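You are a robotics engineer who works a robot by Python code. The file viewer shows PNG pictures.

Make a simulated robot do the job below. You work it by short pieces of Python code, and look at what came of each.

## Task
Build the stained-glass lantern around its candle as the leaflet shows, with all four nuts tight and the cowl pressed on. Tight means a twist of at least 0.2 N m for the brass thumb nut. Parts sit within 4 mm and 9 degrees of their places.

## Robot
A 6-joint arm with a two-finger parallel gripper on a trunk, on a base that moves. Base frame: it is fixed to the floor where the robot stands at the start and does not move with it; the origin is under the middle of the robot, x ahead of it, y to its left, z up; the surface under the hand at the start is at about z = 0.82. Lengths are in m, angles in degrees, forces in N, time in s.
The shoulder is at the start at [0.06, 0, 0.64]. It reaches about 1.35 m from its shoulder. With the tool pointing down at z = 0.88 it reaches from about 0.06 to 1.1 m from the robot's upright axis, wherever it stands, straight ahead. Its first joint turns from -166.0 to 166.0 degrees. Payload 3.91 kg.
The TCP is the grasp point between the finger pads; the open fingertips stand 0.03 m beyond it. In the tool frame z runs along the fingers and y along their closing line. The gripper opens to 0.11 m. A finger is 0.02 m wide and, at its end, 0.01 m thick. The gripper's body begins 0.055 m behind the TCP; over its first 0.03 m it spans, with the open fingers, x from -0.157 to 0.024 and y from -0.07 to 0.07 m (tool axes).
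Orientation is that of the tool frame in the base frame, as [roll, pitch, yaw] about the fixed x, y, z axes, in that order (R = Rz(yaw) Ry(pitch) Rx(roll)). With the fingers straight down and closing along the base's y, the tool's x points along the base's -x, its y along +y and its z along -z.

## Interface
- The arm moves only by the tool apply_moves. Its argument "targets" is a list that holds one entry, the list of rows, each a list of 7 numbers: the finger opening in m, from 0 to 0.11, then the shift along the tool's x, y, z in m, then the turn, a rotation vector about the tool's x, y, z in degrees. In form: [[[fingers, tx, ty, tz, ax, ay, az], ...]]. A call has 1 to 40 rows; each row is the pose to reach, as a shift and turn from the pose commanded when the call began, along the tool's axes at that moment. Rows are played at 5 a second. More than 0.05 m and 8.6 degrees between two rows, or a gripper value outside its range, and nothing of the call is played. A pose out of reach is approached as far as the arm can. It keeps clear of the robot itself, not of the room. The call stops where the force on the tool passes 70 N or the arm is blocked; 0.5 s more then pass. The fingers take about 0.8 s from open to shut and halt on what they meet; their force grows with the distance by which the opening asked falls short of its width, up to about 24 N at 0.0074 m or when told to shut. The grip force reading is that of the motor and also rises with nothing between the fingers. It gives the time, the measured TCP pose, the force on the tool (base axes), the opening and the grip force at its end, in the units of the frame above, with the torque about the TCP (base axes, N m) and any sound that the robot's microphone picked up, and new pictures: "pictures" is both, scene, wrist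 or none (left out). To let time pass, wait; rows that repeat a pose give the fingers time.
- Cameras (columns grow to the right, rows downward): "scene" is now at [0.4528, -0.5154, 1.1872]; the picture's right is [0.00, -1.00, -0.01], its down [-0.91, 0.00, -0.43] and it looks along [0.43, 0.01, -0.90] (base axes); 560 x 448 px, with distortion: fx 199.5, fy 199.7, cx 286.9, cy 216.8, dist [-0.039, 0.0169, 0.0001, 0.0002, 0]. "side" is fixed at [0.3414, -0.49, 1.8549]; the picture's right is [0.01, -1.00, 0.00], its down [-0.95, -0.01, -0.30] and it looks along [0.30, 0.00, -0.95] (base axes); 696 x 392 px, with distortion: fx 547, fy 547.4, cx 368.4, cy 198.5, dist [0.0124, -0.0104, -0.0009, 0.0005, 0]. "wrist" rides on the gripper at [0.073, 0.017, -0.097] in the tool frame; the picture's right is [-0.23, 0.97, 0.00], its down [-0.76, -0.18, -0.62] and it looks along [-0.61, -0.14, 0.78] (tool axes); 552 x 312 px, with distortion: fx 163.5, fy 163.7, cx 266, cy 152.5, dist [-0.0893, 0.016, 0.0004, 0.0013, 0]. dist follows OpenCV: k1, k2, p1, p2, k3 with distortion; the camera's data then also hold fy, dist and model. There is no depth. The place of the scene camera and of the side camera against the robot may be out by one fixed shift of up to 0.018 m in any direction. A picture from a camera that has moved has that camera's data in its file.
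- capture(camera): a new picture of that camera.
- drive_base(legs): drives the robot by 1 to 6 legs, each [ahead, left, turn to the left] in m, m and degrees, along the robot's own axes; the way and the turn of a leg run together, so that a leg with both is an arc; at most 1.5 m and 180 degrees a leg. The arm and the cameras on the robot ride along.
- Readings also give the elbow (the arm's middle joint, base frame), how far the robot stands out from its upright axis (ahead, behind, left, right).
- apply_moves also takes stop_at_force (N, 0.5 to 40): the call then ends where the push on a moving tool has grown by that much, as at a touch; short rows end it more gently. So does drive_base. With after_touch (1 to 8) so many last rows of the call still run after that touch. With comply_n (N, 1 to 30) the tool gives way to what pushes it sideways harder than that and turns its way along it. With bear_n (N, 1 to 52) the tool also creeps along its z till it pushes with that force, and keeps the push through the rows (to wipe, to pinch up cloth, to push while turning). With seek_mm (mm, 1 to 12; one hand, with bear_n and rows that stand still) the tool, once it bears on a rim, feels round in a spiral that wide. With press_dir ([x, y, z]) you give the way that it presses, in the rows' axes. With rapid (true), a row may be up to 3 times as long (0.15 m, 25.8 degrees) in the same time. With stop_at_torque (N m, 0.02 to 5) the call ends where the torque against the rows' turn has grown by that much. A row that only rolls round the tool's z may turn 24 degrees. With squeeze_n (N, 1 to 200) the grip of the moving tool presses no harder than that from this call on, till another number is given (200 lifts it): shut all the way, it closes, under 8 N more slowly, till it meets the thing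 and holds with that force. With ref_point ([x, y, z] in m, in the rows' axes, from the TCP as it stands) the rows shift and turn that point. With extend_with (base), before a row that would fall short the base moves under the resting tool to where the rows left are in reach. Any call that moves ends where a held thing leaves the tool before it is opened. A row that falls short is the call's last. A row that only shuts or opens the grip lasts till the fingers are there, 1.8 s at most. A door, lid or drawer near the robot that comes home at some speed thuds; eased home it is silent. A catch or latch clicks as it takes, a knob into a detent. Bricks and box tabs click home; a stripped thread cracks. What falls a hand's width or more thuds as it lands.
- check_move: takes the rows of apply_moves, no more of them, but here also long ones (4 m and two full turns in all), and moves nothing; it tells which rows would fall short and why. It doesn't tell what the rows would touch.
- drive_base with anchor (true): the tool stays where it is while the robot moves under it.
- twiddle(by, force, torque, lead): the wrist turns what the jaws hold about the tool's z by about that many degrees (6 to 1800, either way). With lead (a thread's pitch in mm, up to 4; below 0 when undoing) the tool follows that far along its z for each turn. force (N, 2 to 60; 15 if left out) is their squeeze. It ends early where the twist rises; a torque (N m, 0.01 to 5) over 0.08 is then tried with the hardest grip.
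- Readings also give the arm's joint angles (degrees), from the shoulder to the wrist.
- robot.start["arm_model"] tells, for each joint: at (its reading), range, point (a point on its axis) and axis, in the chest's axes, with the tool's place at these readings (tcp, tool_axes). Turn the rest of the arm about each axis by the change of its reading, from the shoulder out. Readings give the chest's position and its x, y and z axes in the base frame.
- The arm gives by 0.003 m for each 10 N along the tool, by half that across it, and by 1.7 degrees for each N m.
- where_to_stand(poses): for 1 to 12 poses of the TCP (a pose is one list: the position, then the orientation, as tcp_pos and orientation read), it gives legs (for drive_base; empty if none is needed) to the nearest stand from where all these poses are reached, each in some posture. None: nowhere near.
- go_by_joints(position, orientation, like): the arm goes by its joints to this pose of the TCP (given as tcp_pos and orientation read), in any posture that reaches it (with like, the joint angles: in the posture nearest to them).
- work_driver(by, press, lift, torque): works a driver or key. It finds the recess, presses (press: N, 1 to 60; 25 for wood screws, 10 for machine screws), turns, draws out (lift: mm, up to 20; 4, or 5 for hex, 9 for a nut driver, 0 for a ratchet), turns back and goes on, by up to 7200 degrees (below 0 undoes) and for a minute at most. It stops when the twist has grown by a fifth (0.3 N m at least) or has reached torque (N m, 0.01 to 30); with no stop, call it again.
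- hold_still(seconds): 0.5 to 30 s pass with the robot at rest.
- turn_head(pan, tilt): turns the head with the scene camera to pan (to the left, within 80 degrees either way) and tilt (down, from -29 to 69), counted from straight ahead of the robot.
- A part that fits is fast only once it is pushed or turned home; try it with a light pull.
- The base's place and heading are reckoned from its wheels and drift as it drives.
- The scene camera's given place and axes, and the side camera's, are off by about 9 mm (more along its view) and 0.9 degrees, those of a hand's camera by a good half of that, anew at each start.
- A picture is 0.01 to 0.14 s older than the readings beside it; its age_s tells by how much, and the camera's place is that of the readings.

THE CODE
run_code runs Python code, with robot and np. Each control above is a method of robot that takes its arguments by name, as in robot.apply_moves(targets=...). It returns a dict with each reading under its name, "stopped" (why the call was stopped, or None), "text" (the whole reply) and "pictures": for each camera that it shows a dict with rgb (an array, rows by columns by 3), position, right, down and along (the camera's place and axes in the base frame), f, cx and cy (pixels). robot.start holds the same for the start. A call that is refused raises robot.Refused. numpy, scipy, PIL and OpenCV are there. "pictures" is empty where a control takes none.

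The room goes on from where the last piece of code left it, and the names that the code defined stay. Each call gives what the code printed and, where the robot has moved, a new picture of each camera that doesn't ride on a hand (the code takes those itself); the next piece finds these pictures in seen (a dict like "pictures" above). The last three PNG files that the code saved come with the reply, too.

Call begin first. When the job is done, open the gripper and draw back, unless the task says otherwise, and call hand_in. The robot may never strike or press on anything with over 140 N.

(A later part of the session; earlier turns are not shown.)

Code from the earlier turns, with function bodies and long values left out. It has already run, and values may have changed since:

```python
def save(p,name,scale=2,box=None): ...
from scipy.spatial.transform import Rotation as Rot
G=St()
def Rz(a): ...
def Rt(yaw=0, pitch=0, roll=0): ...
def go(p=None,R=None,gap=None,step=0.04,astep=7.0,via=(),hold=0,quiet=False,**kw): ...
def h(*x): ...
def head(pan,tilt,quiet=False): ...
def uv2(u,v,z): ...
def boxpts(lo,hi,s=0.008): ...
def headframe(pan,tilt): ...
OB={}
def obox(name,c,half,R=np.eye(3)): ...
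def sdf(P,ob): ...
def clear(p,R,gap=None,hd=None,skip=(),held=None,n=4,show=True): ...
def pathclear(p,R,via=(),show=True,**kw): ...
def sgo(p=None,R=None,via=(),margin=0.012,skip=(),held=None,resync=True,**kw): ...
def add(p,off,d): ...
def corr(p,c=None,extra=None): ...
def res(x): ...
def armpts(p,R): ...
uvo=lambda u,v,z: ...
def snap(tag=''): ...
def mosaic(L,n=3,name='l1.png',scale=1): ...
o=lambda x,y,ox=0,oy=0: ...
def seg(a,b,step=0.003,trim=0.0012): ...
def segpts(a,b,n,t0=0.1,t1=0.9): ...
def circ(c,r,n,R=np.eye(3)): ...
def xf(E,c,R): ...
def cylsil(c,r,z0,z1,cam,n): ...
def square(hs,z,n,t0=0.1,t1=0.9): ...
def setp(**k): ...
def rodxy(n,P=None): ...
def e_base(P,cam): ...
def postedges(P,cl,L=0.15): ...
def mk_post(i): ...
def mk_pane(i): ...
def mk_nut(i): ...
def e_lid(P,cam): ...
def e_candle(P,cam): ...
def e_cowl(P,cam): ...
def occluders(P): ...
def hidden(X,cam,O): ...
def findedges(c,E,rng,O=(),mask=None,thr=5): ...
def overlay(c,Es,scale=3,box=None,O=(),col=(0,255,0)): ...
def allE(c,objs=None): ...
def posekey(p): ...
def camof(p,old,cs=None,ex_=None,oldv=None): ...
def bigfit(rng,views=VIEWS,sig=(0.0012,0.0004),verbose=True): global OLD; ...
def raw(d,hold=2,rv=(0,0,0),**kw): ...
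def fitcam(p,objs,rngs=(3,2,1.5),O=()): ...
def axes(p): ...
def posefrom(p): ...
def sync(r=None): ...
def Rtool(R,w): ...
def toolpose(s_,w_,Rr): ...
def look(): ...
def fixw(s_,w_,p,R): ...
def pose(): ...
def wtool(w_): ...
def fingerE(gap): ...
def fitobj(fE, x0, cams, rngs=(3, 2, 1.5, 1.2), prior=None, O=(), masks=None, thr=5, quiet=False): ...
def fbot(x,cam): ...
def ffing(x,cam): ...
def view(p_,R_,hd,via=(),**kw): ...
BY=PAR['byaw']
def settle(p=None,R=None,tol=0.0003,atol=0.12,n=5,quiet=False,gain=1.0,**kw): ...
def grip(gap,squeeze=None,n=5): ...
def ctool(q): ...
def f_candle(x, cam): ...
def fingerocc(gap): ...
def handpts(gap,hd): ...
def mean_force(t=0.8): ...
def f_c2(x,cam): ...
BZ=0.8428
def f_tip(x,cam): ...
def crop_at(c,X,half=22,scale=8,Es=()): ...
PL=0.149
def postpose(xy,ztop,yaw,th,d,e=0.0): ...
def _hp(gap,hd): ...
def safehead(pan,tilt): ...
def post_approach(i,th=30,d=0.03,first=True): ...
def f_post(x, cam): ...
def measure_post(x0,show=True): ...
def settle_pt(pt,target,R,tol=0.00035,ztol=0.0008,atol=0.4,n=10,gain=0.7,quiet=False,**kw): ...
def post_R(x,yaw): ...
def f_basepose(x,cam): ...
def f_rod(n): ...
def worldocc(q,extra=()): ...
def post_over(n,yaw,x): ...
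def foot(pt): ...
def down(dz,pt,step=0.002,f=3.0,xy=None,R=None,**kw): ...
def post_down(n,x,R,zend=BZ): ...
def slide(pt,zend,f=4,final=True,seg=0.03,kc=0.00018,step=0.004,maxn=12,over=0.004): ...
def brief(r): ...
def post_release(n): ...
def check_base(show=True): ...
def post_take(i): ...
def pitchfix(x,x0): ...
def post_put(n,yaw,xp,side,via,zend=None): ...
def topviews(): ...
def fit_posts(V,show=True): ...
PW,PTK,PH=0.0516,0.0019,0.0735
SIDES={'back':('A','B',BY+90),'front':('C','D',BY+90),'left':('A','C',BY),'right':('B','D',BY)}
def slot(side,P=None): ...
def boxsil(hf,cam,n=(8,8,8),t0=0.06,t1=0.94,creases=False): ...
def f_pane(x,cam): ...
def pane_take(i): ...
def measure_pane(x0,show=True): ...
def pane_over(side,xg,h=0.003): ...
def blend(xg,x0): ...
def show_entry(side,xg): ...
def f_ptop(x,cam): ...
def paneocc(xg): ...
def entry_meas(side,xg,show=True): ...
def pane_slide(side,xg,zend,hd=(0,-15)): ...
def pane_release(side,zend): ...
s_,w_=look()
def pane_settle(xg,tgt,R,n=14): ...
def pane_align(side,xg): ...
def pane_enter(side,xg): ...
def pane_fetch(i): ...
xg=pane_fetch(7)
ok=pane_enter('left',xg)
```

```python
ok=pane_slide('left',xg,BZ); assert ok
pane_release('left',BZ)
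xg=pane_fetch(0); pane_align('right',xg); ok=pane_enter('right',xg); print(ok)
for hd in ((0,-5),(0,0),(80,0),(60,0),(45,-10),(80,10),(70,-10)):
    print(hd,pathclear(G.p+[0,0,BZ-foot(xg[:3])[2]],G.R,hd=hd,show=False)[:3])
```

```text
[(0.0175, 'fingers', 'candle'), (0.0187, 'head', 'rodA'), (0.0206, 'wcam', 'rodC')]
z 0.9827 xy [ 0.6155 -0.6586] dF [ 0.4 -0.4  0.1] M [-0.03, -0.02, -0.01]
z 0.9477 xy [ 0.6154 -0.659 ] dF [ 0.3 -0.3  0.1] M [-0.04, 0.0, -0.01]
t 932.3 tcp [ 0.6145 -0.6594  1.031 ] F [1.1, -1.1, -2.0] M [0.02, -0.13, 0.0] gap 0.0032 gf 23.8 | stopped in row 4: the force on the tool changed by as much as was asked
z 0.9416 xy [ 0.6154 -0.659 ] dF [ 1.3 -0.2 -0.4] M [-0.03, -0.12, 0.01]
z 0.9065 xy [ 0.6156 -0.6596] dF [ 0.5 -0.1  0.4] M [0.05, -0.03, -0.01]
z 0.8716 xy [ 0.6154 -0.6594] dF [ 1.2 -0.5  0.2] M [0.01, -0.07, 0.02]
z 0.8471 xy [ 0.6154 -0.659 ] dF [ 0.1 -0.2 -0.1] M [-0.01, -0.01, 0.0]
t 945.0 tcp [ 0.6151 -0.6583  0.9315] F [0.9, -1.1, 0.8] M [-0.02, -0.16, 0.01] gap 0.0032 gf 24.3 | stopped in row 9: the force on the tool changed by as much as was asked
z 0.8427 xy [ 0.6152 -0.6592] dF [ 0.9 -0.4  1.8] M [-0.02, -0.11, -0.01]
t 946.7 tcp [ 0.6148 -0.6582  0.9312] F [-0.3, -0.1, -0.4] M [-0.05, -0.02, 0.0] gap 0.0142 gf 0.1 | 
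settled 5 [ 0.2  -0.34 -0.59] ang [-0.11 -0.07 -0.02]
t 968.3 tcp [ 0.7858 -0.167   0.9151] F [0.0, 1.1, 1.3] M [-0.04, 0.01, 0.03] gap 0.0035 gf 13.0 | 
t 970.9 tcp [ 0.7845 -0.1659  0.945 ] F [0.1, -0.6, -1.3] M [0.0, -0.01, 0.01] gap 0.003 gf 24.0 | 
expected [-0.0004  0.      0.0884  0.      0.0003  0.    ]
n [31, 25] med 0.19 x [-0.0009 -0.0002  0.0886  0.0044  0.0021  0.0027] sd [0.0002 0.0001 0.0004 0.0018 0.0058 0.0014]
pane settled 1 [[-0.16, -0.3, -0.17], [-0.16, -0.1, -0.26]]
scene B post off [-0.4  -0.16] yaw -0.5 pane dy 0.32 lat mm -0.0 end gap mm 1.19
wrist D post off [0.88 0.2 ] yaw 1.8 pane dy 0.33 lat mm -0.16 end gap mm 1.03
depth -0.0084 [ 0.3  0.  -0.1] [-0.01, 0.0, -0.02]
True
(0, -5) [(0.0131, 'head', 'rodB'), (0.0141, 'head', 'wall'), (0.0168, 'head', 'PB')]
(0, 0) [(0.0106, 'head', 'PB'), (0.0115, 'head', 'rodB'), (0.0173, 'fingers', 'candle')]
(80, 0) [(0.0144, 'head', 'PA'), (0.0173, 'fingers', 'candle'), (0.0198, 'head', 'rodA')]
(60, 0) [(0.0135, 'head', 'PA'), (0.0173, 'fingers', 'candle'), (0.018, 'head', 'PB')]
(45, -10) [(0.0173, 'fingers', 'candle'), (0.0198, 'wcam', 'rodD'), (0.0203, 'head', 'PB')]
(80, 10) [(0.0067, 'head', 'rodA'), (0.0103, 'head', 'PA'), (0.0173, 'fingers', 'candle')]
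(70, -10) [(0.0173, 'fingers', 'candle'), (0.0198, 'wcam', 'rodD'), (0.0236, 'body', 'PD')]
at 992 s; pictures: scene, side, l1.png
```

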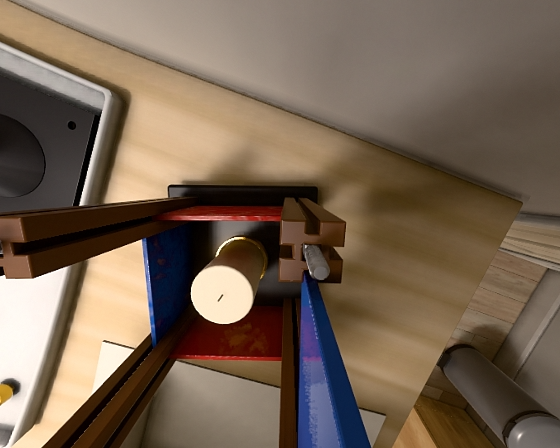

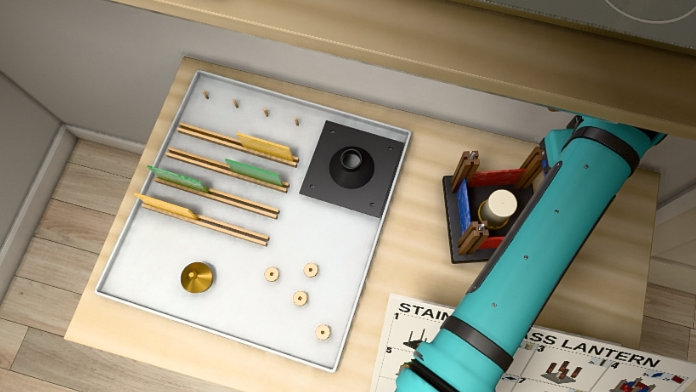

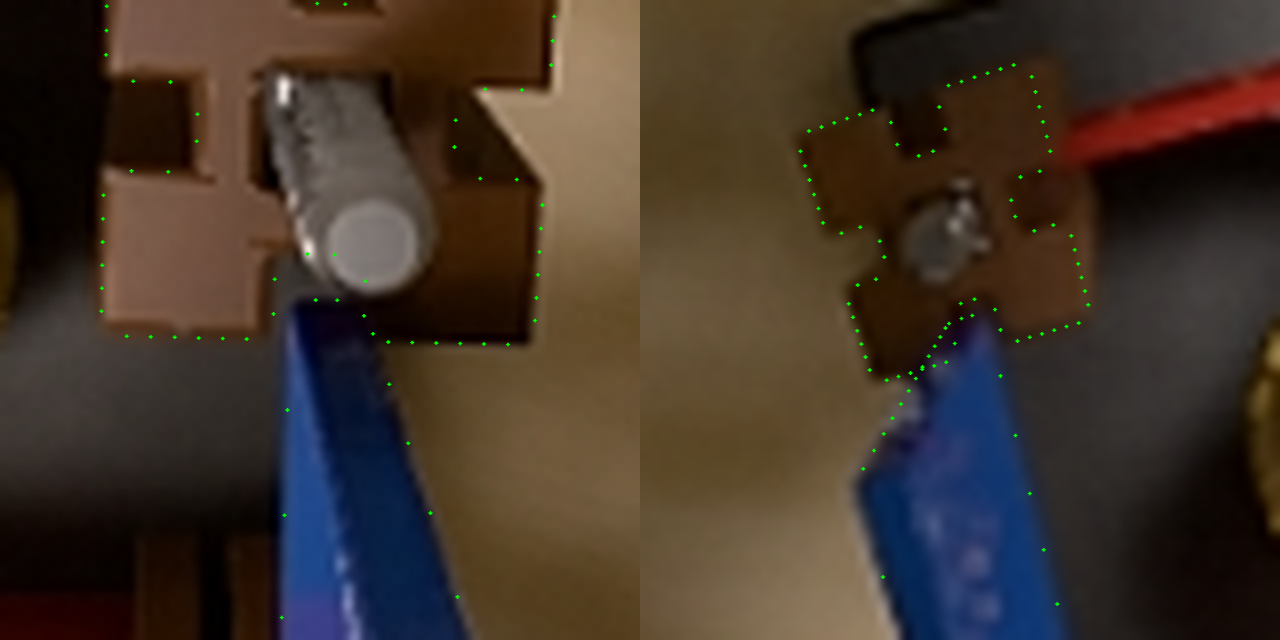

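```python
safehead(70,10)
ok=pane_slide('right',xg,BZ,hd=(70,-10)); assert ok
pane_release('right',BZ)
sgo((0.58,-0.70,1.10),Rt(BY),quiet=True)
V=topviews(); PT2=fit_posts(V,show=False)
def f_gtop(side,z):
    def f(x,cam):
        c,ang,_=slot(side); R=Rz(ang); E=np.vstack([segpts([-0.045,s*PTK,0],[0.045,s*PTK,0],12) for s in (1,-1)])
        return xf(E+[0,x[0],x[1],0,0,0],np.array([*c,z]),R)
    return f
for sd_ in SIDES:
    x,_=fitobj(f_gtop(sd_,BZ+PH),[0,0],[corr(q) for q in V],prior=[0.0005,0.003],O=[OB['P'+n] for n in 'ABCD']+worldocc(V[0])+worldocc(V[2]),quiet=True); print(sd_,(x*1000).round(1))
save(V[2],'l1.png',2)
```

```text
[(0.0173, 'fingers', 'candle'), (0.0198, 'wcam', 'rodD'), (0.0237, 'body', 'PD')]
z 0.9836 xy [ 0.6245 -0.7782] dF [ 0.2  0.2 -0.1] M [-0.03, 0.02, 0.03]
z 0.9483 xy [ 0.6252 -0.7785] dF [ 0.   0.6 -0.2] M [-0.03, -0.01, -0.02]
z 0.9140 xy [ 0.6252 -0.7777] dF [ 0.2 -0.5  0.4] M [-0.07, -0.04, -0.04]
z 0.8787 xy [ 0.6248 -0.7778] dF [-0.1 -0.4  0.5] M [-0.04, -0.02, -0.01]
z 0.8465 xy [ 0.6246 -0.7781] dF [-0.2  0.4 -0.2] M [-0.01, 0.01, 0.0]
t 1010.8 tcp [ 0.625  -0.7785  0.9308] F [-0.2, 0.3, -0.9] M [0.02, 0.03, -0.02] gap 0.003 gf 24.0 | stopped in row 8: the force on the tool changed by as much as was asked
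z 0.8427 xy [ 0.6255 -0.7773] dF [-0.4 -0.2  0.2] M [-0.08, 0.02, -0.04]
t 1012.5 tcp [ 0.6251 -0.7777  0.9302] F [0.1, 0.0, 0.0] M [0.0, -0.02, 0.01] gap 0.014 gf 0.1 | 
A off mm [-0.28  0.38] yaw 0.3 z 0.9915
B off mm [0.   0.06] yaw -5.8 z 0.9918
C off mm [-1.02  0.58] yaw -0.2 z 0.9916
D off mm [-0.34  0.23] yaw 3.9 z 0.992
back [-0.6 -1.7]
front [ 0.6 -0.3]
left [ 0.  -0.3]
right [ 0.3 -3.1]
at 1024 s; pictures: scene, side, l1.png
```

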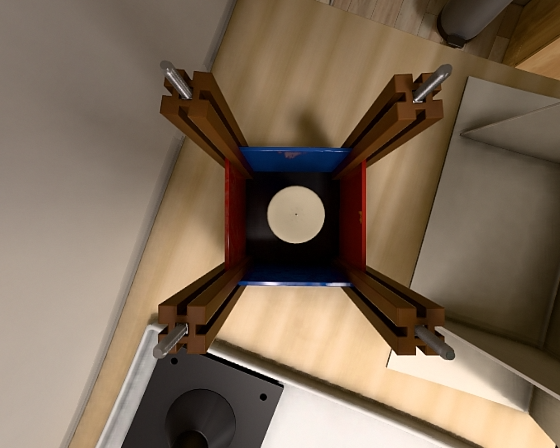

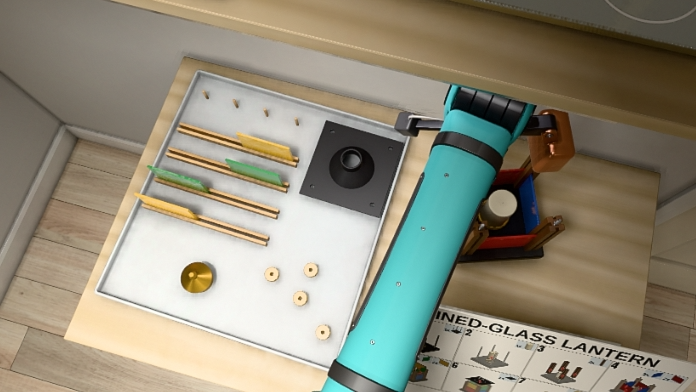

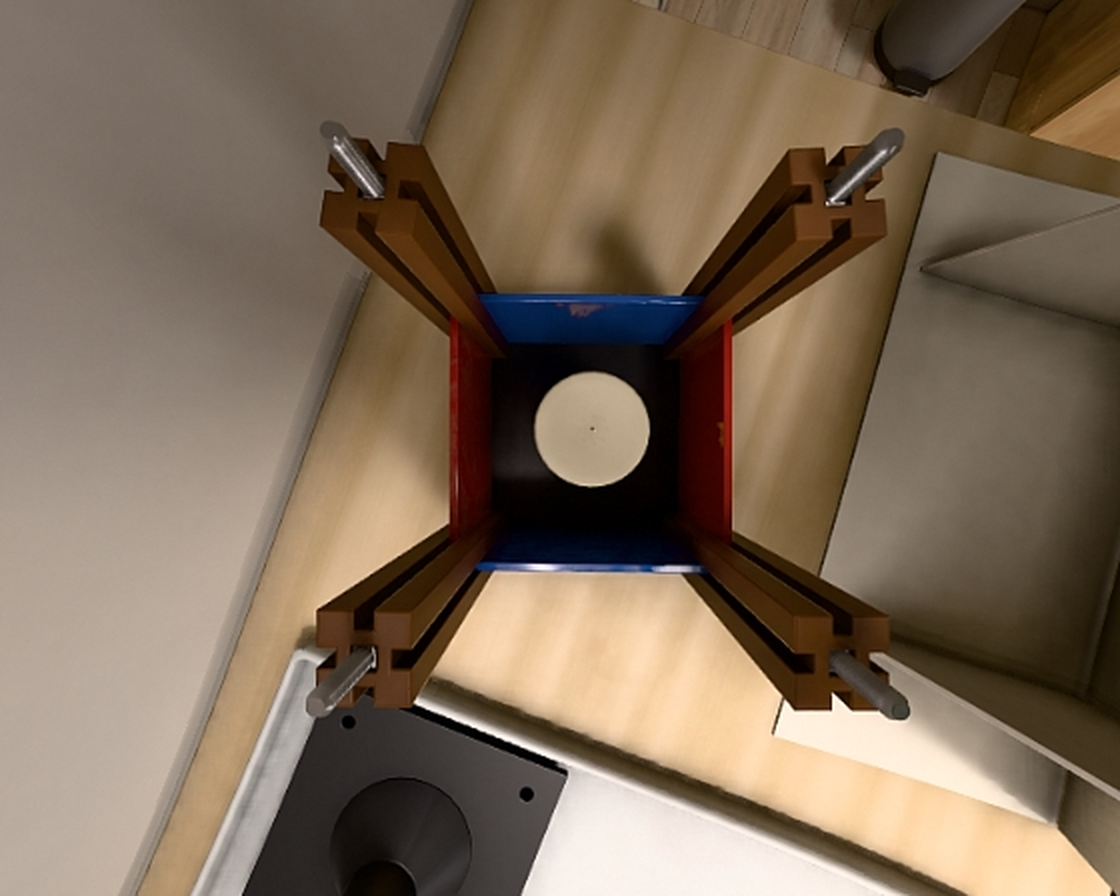

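```python
PT_=PT2
def pane_fetch(i):
    sgo((0.61,-0.45,1.075),Rt(75),via=[((0.60,-0.6,1.09),G.R)],quiet=True); safehead(0,-15)
    x0=pane_take(i); sgo((0.6,-0.36,1.06),Rt(80),held=G.held,quiet=True); safehead(0,10)
    xg=measure_pane(x0,show=False); return blend(xg,x0)
def nominal_shift(side,xg):
    a_,b_,_=SIDES[side]; c=(rodxy(a_)+rodxy(b_))/2; sync(); d=np.r_[c-foot(xg[:3])[:2],0]; print('to nominal',(G.R.T@d*1000).round(2))
    return G.R[:,1]*(G.R[:,1]@d)
xg=pane_fetch(6); pane_align('front',xg); ok=pane_enter('front',xg); print(ok)
```

```text
settled 8 [ 0.38  0.13 -0.11] ang [-0.22 -0.06 -0.16]
t 1050.0 tcp [ 0.6288 -0.1159  0.916 ] F [0.2, -0.9, 2.1] M [0.08, -0.05, 0.0] gap 0.0035 gf 13.0 | 
t 1052.6 tcp [ 0.6288 -0.1158  0.9475] F [0.5, 0.1, -1.5] M [-0.01, 0.01, -0.03] gap 0.0033 gf 23.5 | 
expected [-0.0003  0.      0.0889  0.     -0.0053  0.    ]
n [30, 25] med 0.12 x [-0.0007  0.0002  0.0896  0.0007 -0.0005  0.0005] sd [0.0002 0.0001 0.0004 0.0017 0.0057 0.0013]
pane settled 4 [[0.14, 0.06, 0.14], [0.14, -0.11, -0.15]]
scene C post off [ 0.72 -0.57] yaw -0.3 pane dy -0.21 lat mm 0.47 end gap mm 1.12
wrist D post off [0.06 0.34] yaw 4.9 pane dy -0.01 lat mm -0.17 end gap mm 1.11
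pane settled 8 [[0.41, 0.05, 0.5], [0.41, 0.43, -0.05]]
scene C post off [ 0.64 -0.56] yaw -0.1 pane dy -0.21 lat mm 0.09 end gap mm 1.54
wrist D post off [ 0.06 -0.01] yaw 4.7 pane dy 0.03 lat mm 0.42 end gap mm 1.1
pane settled 4 [[0.1, 0.14, -0.7], [0.1, 0.08, -0.23]]
scene C post off [ 0.67 -0.62] yaw -0.1 pane dy -0.17 lat mm 0.21 end gap mm 1.4
wrist D post off [0.06 0.34] yaw 4.9 pane dy 0.03 lat mm 0.14 end gap mm 0.81
depth -0.0084 [-0.3  0.2  0.1] [0.03, 0.01, 0.03]
True
at 1089 s; pictures: scene, side, l1.png
```

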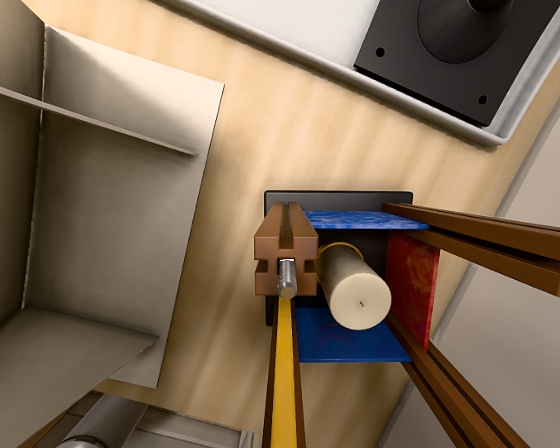

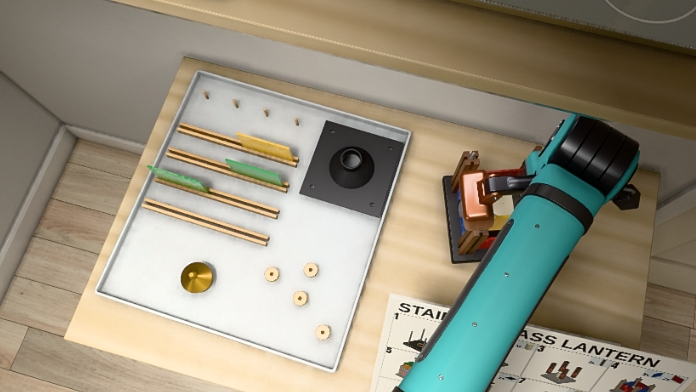

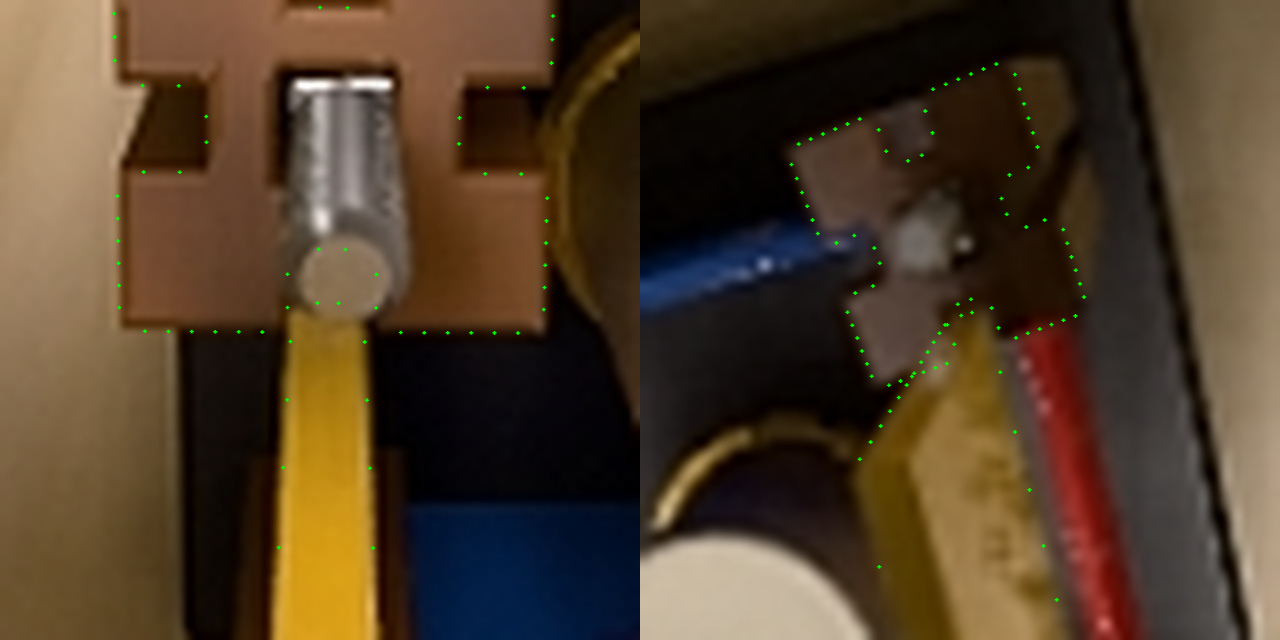

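```python
nominal_shift('front',xg)
ok=pane_slide('front',xg,BZ+PH); assert ok
pane_release('front',BZ+PH)
xg=pane_fetch(1); pane_align('back',xg); ok=pane_enter('back',xg); print(ok)
```

```text
to nominal [-0.27 -1.06 -0.  ]
[(0.0371, 'fingers', 'PD'), (0.0373, 'fingers', 'PC'), (0.0459, 'fingers', 'rodD')]
z 0.9836 xy [ 0.5594 -0.7231] dF [-0.1  0.6  0. ] M [-0.01, -0.03, -0.01]
z 0.9485 xy [ 0.5595 -0.7221] dF [-0.4  0.2 -0.4] M [-0.03, 0.0, -0.03]
z 0.9208 xy [ 0.5598 -0.7221] dF [-0.2  0.3 -0.3] M [-0.02, 0.0, -0.01]
t 1099.8 tcp [ 0.5593 -0.7222  1.006 ] F [0.3, 0.1, -0.7] M [0.06, -0.02, 0.03] gap 0.0033 gf 24.0 | stopped in row 8: the force on the tool changed by as much as was asked
z 0.9167 xy [ 0.5593 -0.7236] dF [0.4 0.3 0.4] M [0.05, -0.04, -0.01]
t 1101.5 tcp [ 0.5591 -0.7233  1.0049] F [-0.1, -0.4, -0.2] M [0.06, 0.03, 0.01] gap 0.0144 gf 0.0 | 
settled 2 [ 0.18  0.33 -0.23] ang [ 0.14  0.2  -0.1 ]
t 1116.7 tcp [ 0.7465 -0.2895  0.916 ] F [0.1, -0.6, -0.7] M [0.02, 0.02, 0.0] gap 0.0037 gf 12.8 | 
t 1119.3 tcp [ 0.7464 -0.2898  0.9455] F [-0.2, 0.6, -0.5] M [-0.03, -0.01, 0.02] gap 0.0034 gf 24.6 | 
expected [-0.0001  0.      0.0888  0.     -0.0026  0.    ]
n [31, 20] med 0.14 x [0.0003 0.0001 0.0891 0.0004 0.0034 0.0026] sd [0.0002 0.0001 0.0004 0.002  0.0057 0.0014]
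pane settled 2 [[0.48, -0.1, -0.33], [0.48, -0.13, -0.66]]
scene A post off [ 0.15 -0.95] yaw -0.0 pane dy -0.15 lat mm -0.25 end gap mm 1.1
wrist B post off [-0.07  0.41] yaw -6.0 pane dy 0.06 lat mm -0.05 end gap mm 0.7
depth -0.0084 [-0.5 -0.2  0.4] [0.0, 0.04, -0.03]
True
at 1139 s; pictures: scene, side, l1.png
```

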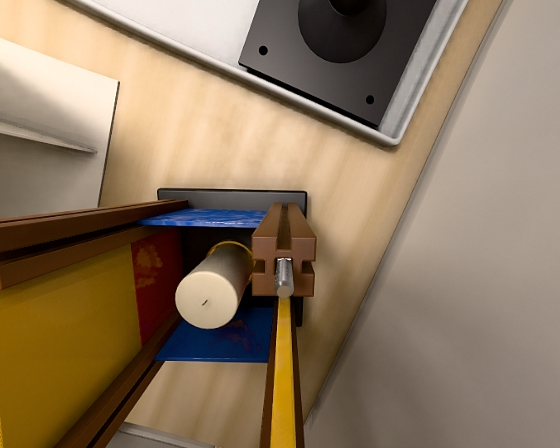

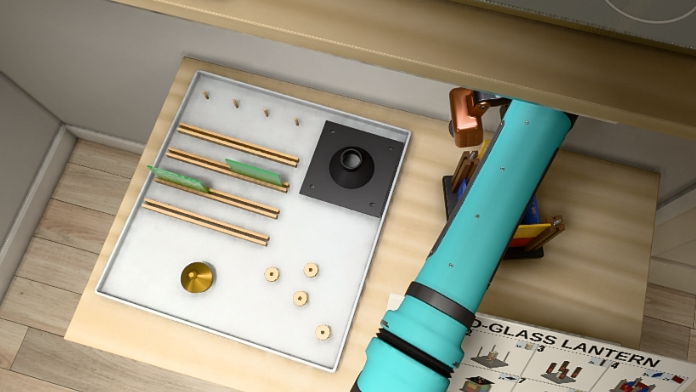

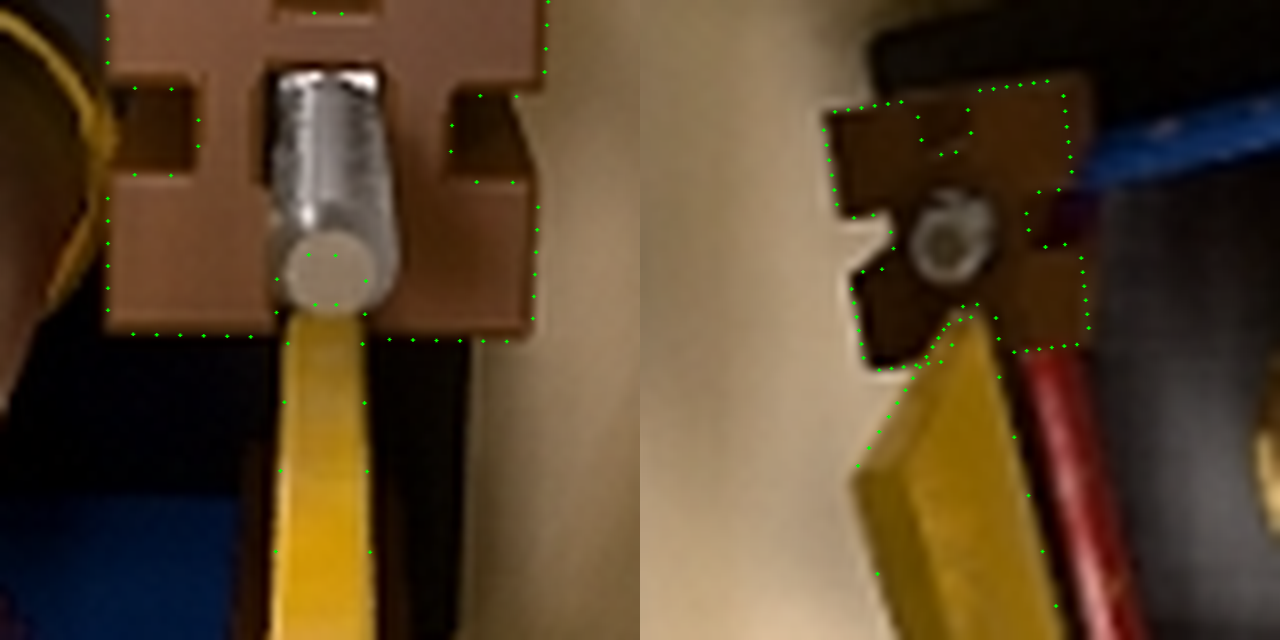

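```python
nominal_shift('back',xg)
ok=pane_slide('back',xg,BZ+PH); assert ok
pane_release('back',BZ+PH)
xg=pane_fetch(3); pane_align('left',xg); ok=pane_enter('left',xg); print(ok)
```

```text
to nominal [-0.82  1.14 -0.  ]
[(0.0366, 'fingers', 'PB'), (0.0374, 'fingers', 'PA'), (0.0456, 'fingers', 'rodB')]
z 0.9835 xy [ 0.6814 -0.7158] dF [-0.5 -0.3  0.4] M [0.03, 0.01, -0.04]
z 0.9487 xy [ 0.6811 -0.7157] dF [-0.1 -0.2 -0.1] M [0.0, -0.01, 0.04]
z 0.9204 xy [ 0.6809 -0.7158] dF [-0.   0.2  0.2] M [0.04, 0.02, 0.0]
t 1149.7 tcp [ 0.68   -0.7147  1.0055] F [0.2, 0.6, 0.2] M [0.02, -0.01, 0.02] gap 0.0033 gf 23.6 | stopped in row 8: the force on the tool changed by as much as was asked
z 0.9165 xy [ 0.6813 -0.715 ] dF [-0.1 -0.7  1.3] M [0.0, 0.03, -0.02]
t 1151.4 tcp [ 0.6806 -0.7155  1.0059] F [0.3, -0.7, 0.0] M [0.06, 0.0, 0.0] gap 0.0143 gf 0.1 | 
settled 6 [0.11 0.16 0.19] ang [ 0.04 -0.01 -0.08]
t 1172.4 tcp [ 0.694  -0.2728  0.9152] F [-0.2, 0.4, 0.2] M [0.05, -0.05, -0.03] gap 0.0034 gf 12.7 | 
t 1175.0 tcp [ 0.6925 -0.2742  0.9443] F [-0.3, 0.3, 0.3] M [0.01, 0.03, 0.02] gap 0.0033 gf 24.0 | 
expected [-0.      0.      0.0883  0.     -0.0004  0.    ]
n [31, 20] med 0.09 x [0.0002 0.0001 0.0887 0.0009 0.0036 0.0049] sd [0.0002 0.0001 0.0004 0.0019 0.0056 0.0014]
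pane settled 4 [[0.1, 0.19, 0.24], [0.1, 0.31, 0.09]]
scene A post off [-0.6  -0.58] yaw 0.2 pane dy -0.34 lat mm 0.4 end gap mm 1.2
wrist C post off [1.07 0.28] yaw -1.2 pane dy -0.02 lat mm 0.2 end gap mm 0.57
pane settled 8 [[0.99, 0.16, -0.23], [0.99, -0.0, -0.24]]
scene A post off [-0.55 -1.  ] yaw 1.2 pane dy -0.4 lat mm 0.73 end gap mm 1.95
wrist C post off [1.07 0.38] yaw -1.1 pane dy -0.01 lat mm -0.08 end gap mm -0.16
pane settled 6 [[0.3, -0.26, -0.2], [0.3, -0.01, -0.38]]
scene A post off [-0.39 -0.44] yaw 1.7 pane dy -0.09 lat mm -0.28 end gap mm 1.63
wrist C post off [1.23 0.1 ] yaw -1.1 pane dy -0.08 lat mm 0.14 end gap mm 0.24
depth -0.0086 [0.4 0.1 0.2] [0.01, 0.0, 0.01]
True
at 1214 s; pictures: scene, side, l1.png
```

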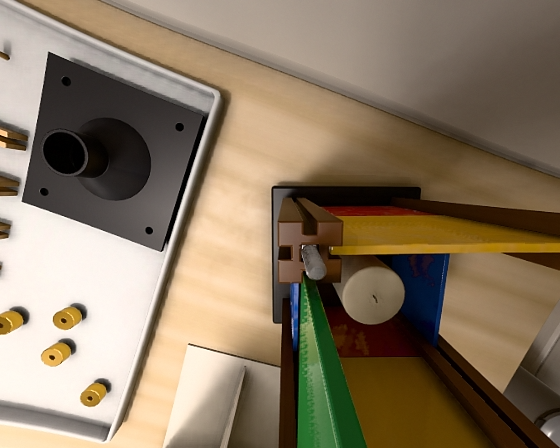

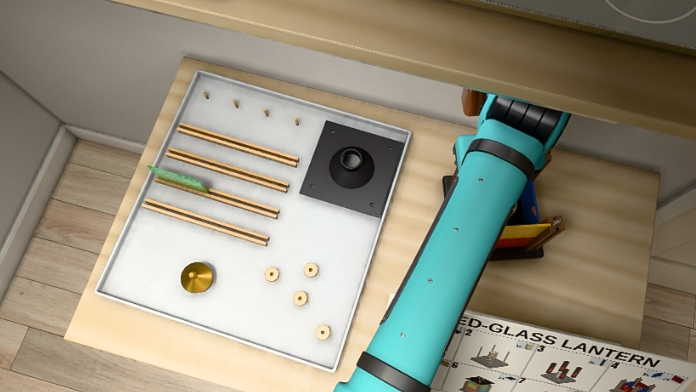

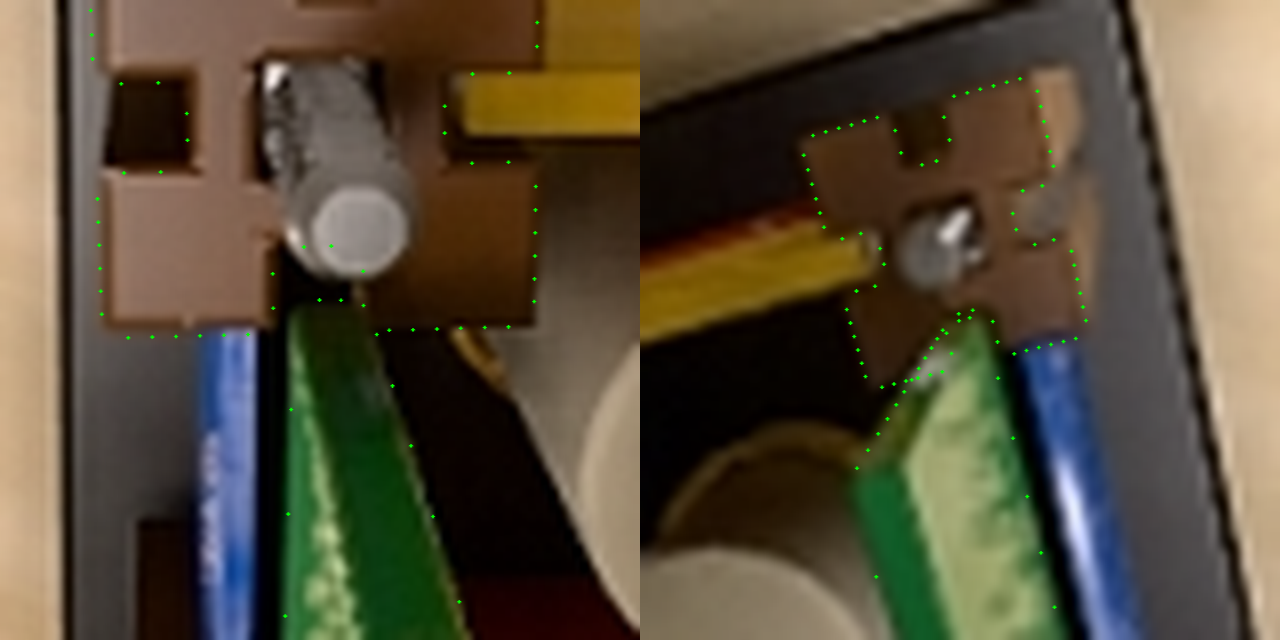

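```python
nominal_shift('left',xg)
ok=pane_slide('left',xg,BZ+PH); assert ok
pane_release('left',BZ+PH)
xg=pane_fetch(4); pane_align('right',xg); ok=pane_enter('right',xg); print(ok)
```

```text
to nominal [-0.79 -0.97 -0.  ]
[(0.0342, 'head', 'wall'), (0.0366, 'fingers', 'PC'), (0.0375, 'fingers', 'PA')]
z 0.9833 xy [ 0.6157 -0.6581] dF [-0.1 -0.2  0.2] M [0.01, 0.02, -0.01]
z 0.9486 xy [ 0.6162 -0.659 ] dF [-0.2 -0.1  0.1] M [0.0, 0.0, -0.03]
z 0.9204 xy [ 0.6154 -0.659 ] dF [0.3 0.3 0. ] M [-0.01, 0.01, 0.03]
t 1224.7 tcp [ 0.6164 -0.6602  1.0043] F [0.5, 0.1, 0.9] M [0.02, -0.06, 0.0] gap 0.0032 gf 23.9 | stopped in row 8: the force on the tool changed by as much as was asked
z 0.9168 xy [ 0.6161 -0.659 ] dF [0.4 0.5 2.1] M [0.03, -0.1, 0.01]
t 1226.2 tcp [ 0.6161 -0.6602  1.004 ] F [-0.5, 0.7, -1.1] M [0.01, 0.02, 0.0] gap 0.0144 gf 0.0 | 
settled 4 [ 0.12  0.26 -0.54] ang [0.04 0.11 0.08]
t 1244.6 tcp [ 0.6818 -0.1329  0.9153] F [0.6, -0.4, 2.4] M [0.01, -0.05, 0.0] gap 0.0035 gf 13.1 | 
t 1247.2 tcp [ 0.6798 -0.1328  0.9468] F [0.4, 0.9, -1.1] M [-0.02, 0.02, 0.0] gap 0.0031 gf 24.1 | 
expected [-0.      0.      0.0885  0.     -0.0015  0.    ]
n [31, 20] med 0.11 x [-0.0001  0.0001  0.089   0.0008  0.0022  0.0038] sd [0.0002 0.0001 0.0004 0.0019 0.0056 0.0014]
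pane settled 7 [[-0.19, -0.18, 0.3], [-0.19, -0.04, 0.2]]
scene B post off [-0.39 -0.42] yaw -6.9 pane dy 0.01 lat mm -0.05 end gap mm 1.0
wrist D post off [ 0.62 -0.04] yaw 5.5 pane dy 0.03 lat mm -0.31 end gap mm 1.15
depth -0.0079 [ 0.   0.1 -0.3] [-0.04, -0.01, -0.01]
True
at 1275 s; pictures: scene, side, l1.png
```

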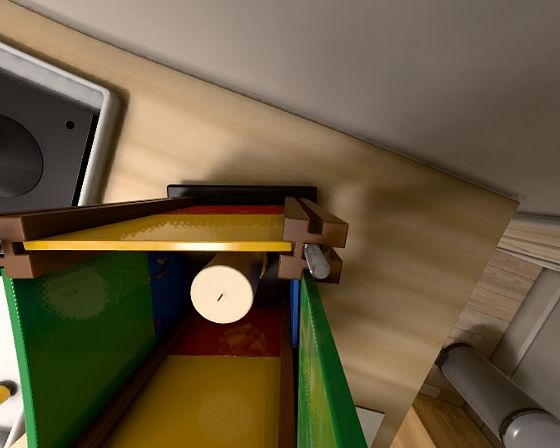

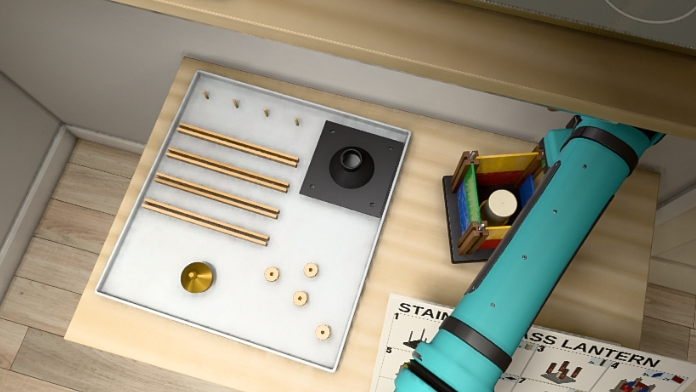

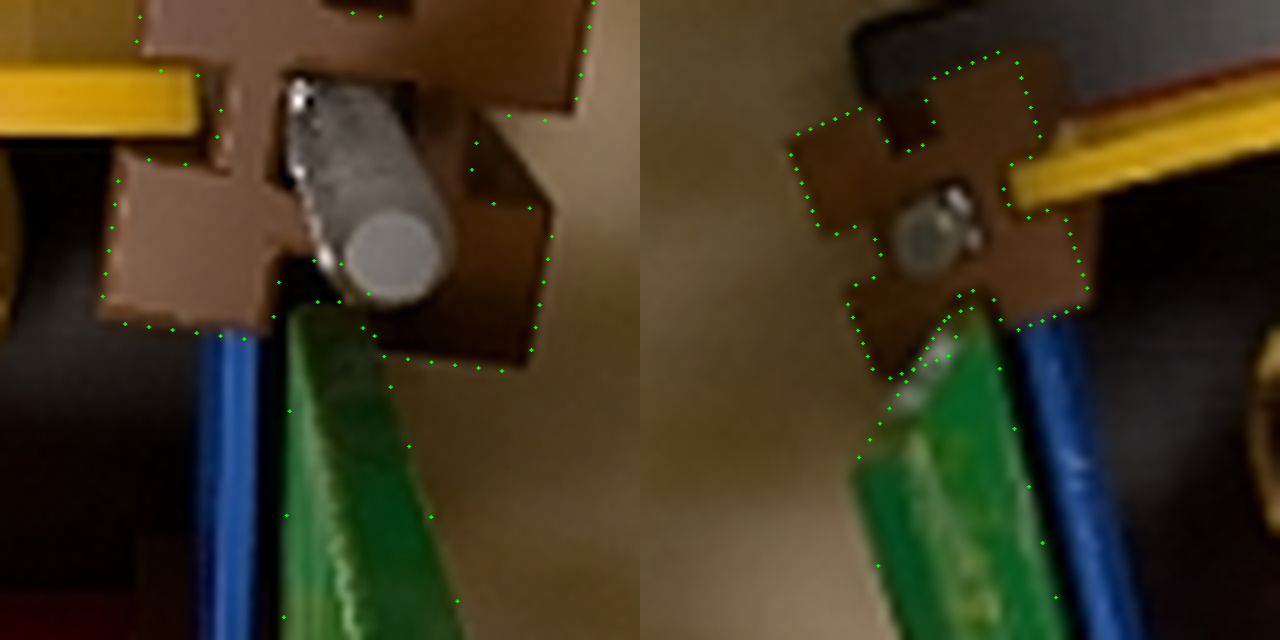

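```python
def post_yaws(ns,show=True):
    G.last=robot.hold_still(seconds=0.5); s_,w_=look(); ims=[]; out=[]
    for q,n in zip((s_,w_),ns):
        c=corr(q); O=worldocc(q,[paneocc(xg)])+[(OB['rod'+n][0],OB['rod'+n][1]+[0.0004,0.0004,0],OB['rod'+n][2])]
        xq,_=fitobj(f_ptop,PT_[n][:3],[c],prior=[0.001,0.001,5],O=O,quiet=True,thr=3,rngs=(4,3,2,1.5)); PT_[n][:3]=xq
        out.append((n,((xq[:2]-rodxy(n))*1000).round(1).tolist(),round(float(xq[2]-BY),1))); ims.append(crop_at(c,[*xq[:2],BZ+PL],80 if q is s_ else 40,4 if q is s_ else 8,[f_ptop(xq,None)]))
    if show: save(np.hstack(ims),'l1.png',1)
    return out
print(pathclear(G.p+[0,0,-0.025],G.R,show=False)[:3])
G.stopped=False; G.stall=0
slide(xg[:3],foot(xg[:3])[2]-0.025,final=False)
print(post_yaws('BD'))
for k in range(7):
    d=nominal_shift('right',xg); out_=-Rz(BY)[:,1]
    go(G.p+out_*0.0005,hold=1,quiet=True); dF=mean_force()-G.F0; y=post_yaws('BD'); print(dF.round(1),y)
    if abs(dF[1])>2.5 or y[0][2]-y[1][2]>-3: break
```

```text
[(0.0305, 'head', 'wall'), (0.0457, 'fingers', 'PD'), (0.0464, 'fingers', 'PB')]
z 0.9839 xy [ 0.6237 -0.7775] dF [-0.1 -0.1 -0.2] M [-0.01, -0.01, -0.02]
z 0.9580 xy [ 0.6241 -0.7783] dF [-0.2  0.1 -0. ] M [0.04, 0.04, 0.01]
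[('B', [-0.4, -0.5], -5.3), ('D', [0.4, 0.1], 3.9)]
to nominal [-0.1  -0.55 -0.  ]
[ 0.1  0.  -0.3] [('B', [-0.5, -0.5], -5.4), ('D', [0.5, 0.1], 3.8)]
to nominal [ 0.09 -0.56 -0.  ]
[-0.3  0.1 -0.1] [('B', [-0.4, -0.5], -5.3), ('D', [0.5, 0.1], 3.8)]
to nominal [ 0.08 -0.55 -0.  ]
[-0.2  1.2 -0. ] [('B', [-0.6, -0.7], -1.2), ('D', [0.4, -0.3], 0.3)]
at 1284 s; pictures: scene, side, l1.png
```

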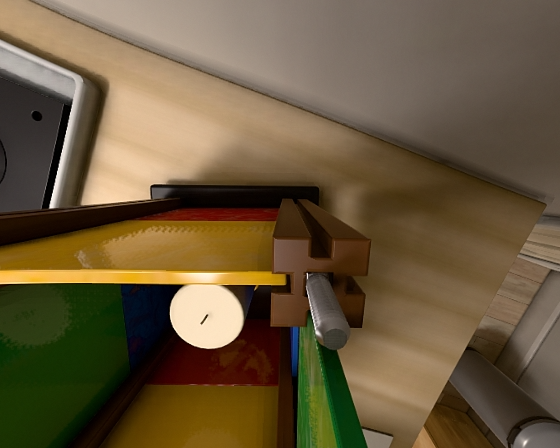

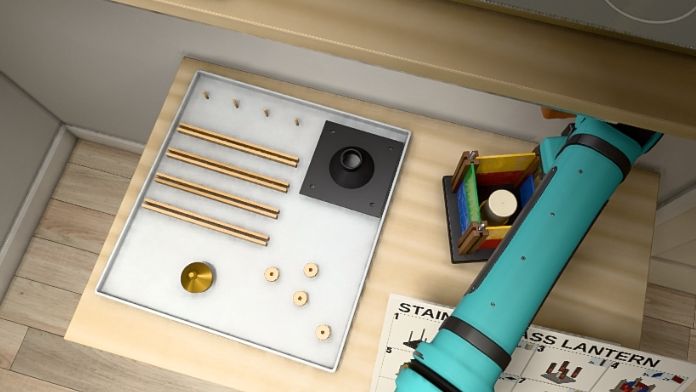

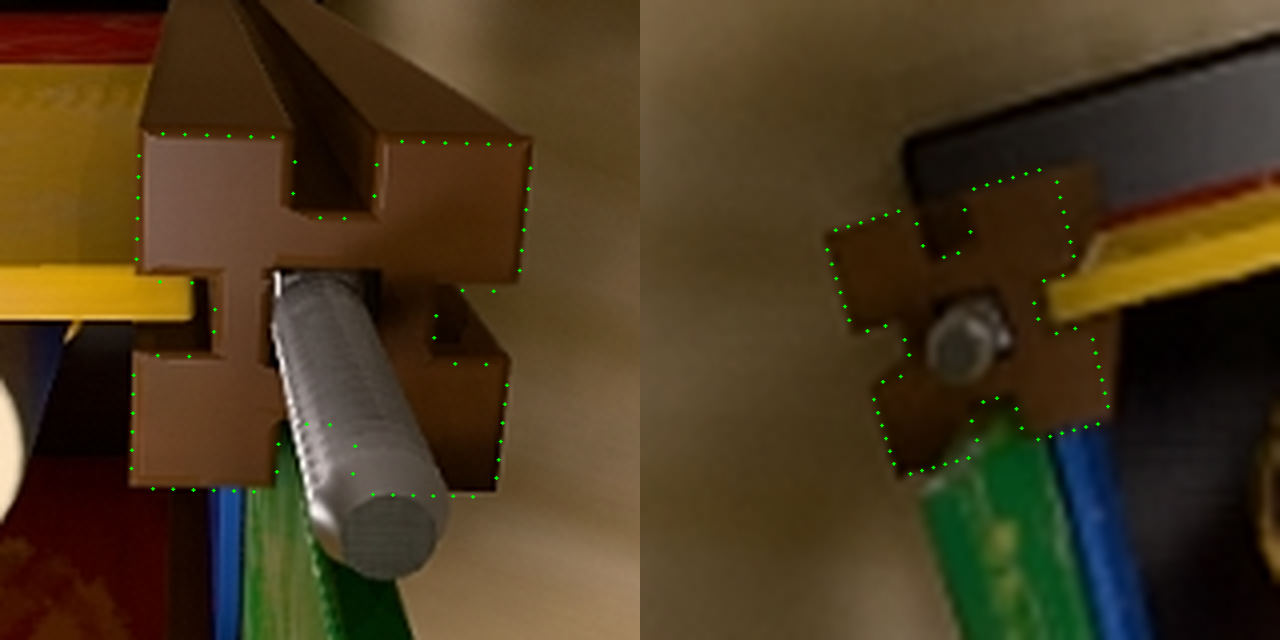

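```python
safehead(70,10)
ok=pane_slide('right',xg,BZ+PH,hd=(70,-10)); assert ok
pane_release('right',BZ+PH)
sgo((0.58,-0.70,1.10),Rt(BY),quiet=True)
V=topviews(); PT_=fit_posts(V,show=False)
for sd_ in SIDES:
    x,_=fitobj(f_gtop(sd_,BZ+2*PH),[0,0],[corr(q) for q in V],prior=[0.0005,0.003],O=[OB['P'+n] for n in 'ABCD']+worldocc(V[0])+worldocc(V[2]),quiet=True); print(sd_,(x*1000).round(1))
save(V[2],'l1.png',2)
# low look at the lid and cowl
sgo((0.50,-0.40,0.98),Rt(-17,25),via=[((0.6,-0.45,1.08),Rt(-17,10))],quiet=True); safehead(0,-10)
G.last=robot.hold_still(seconds=0.5); s_,w_=look(); save(s_,'l2.png',2.5); LIDV=(s_,w_)
```

```text
[(0.0341, 'head', 'wall'), (0.0369, 'fingers', 'PD'), (0.0373, 'fingers', 'PB')]
z 0.9584 xy [ 0.6241 -0.7796] dF [-0.2  0.8  0.1] M [0.03, 0.01, 0.0]
z 0.9230 xy [ 0.6242 -0.7798] dF [-0.   1.5  0.4] M [0.07, 0.02, -0.04]
z 0.9209 xy [ 0.6237 -0.7796] dF [0.1 1.8 0.3] M [0.03, -0.01, -0.06]
t 1295.7 tcp [ 0.6239 -0.7784  1.0057] F [0.2, 0.7, -1.0] M [0.03, 0.01, -0.02] gap 0.0031 gf 24.1 | stopped in row 9: the force on the tool changed by as much as was asked
z 0.9168 xy [ 0.6247 -0.779 ] dF [-0.4 -0.1  0.1] M [0.0, -0.02, 0.0]
t 1297.4 tcp [ 0.6234 -0.7787  1.0052] F [0.2, 0.4, -0.9] M [-0.01, 0.01, 0.0] gap 0.0141 gf 0.0 | 
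A off mm [-0.3  0.2] yaw 0.8 z 0.9917
B off mm [ 0.38 -0.09] yaw 0.6 z 0.9915
C off mm [-0.69  0.42] yaw -0.0 z 0.9922
D off mm [-0.29  0.4 ] yaw -0.3 z 0.9923
back [-0.3 -0.1]
front [-0.   0.7]
left [-0.1  0.2]
right [0.1 0.8]
at 1313 s; pictures: scene, side, l1.png, l2.png
```

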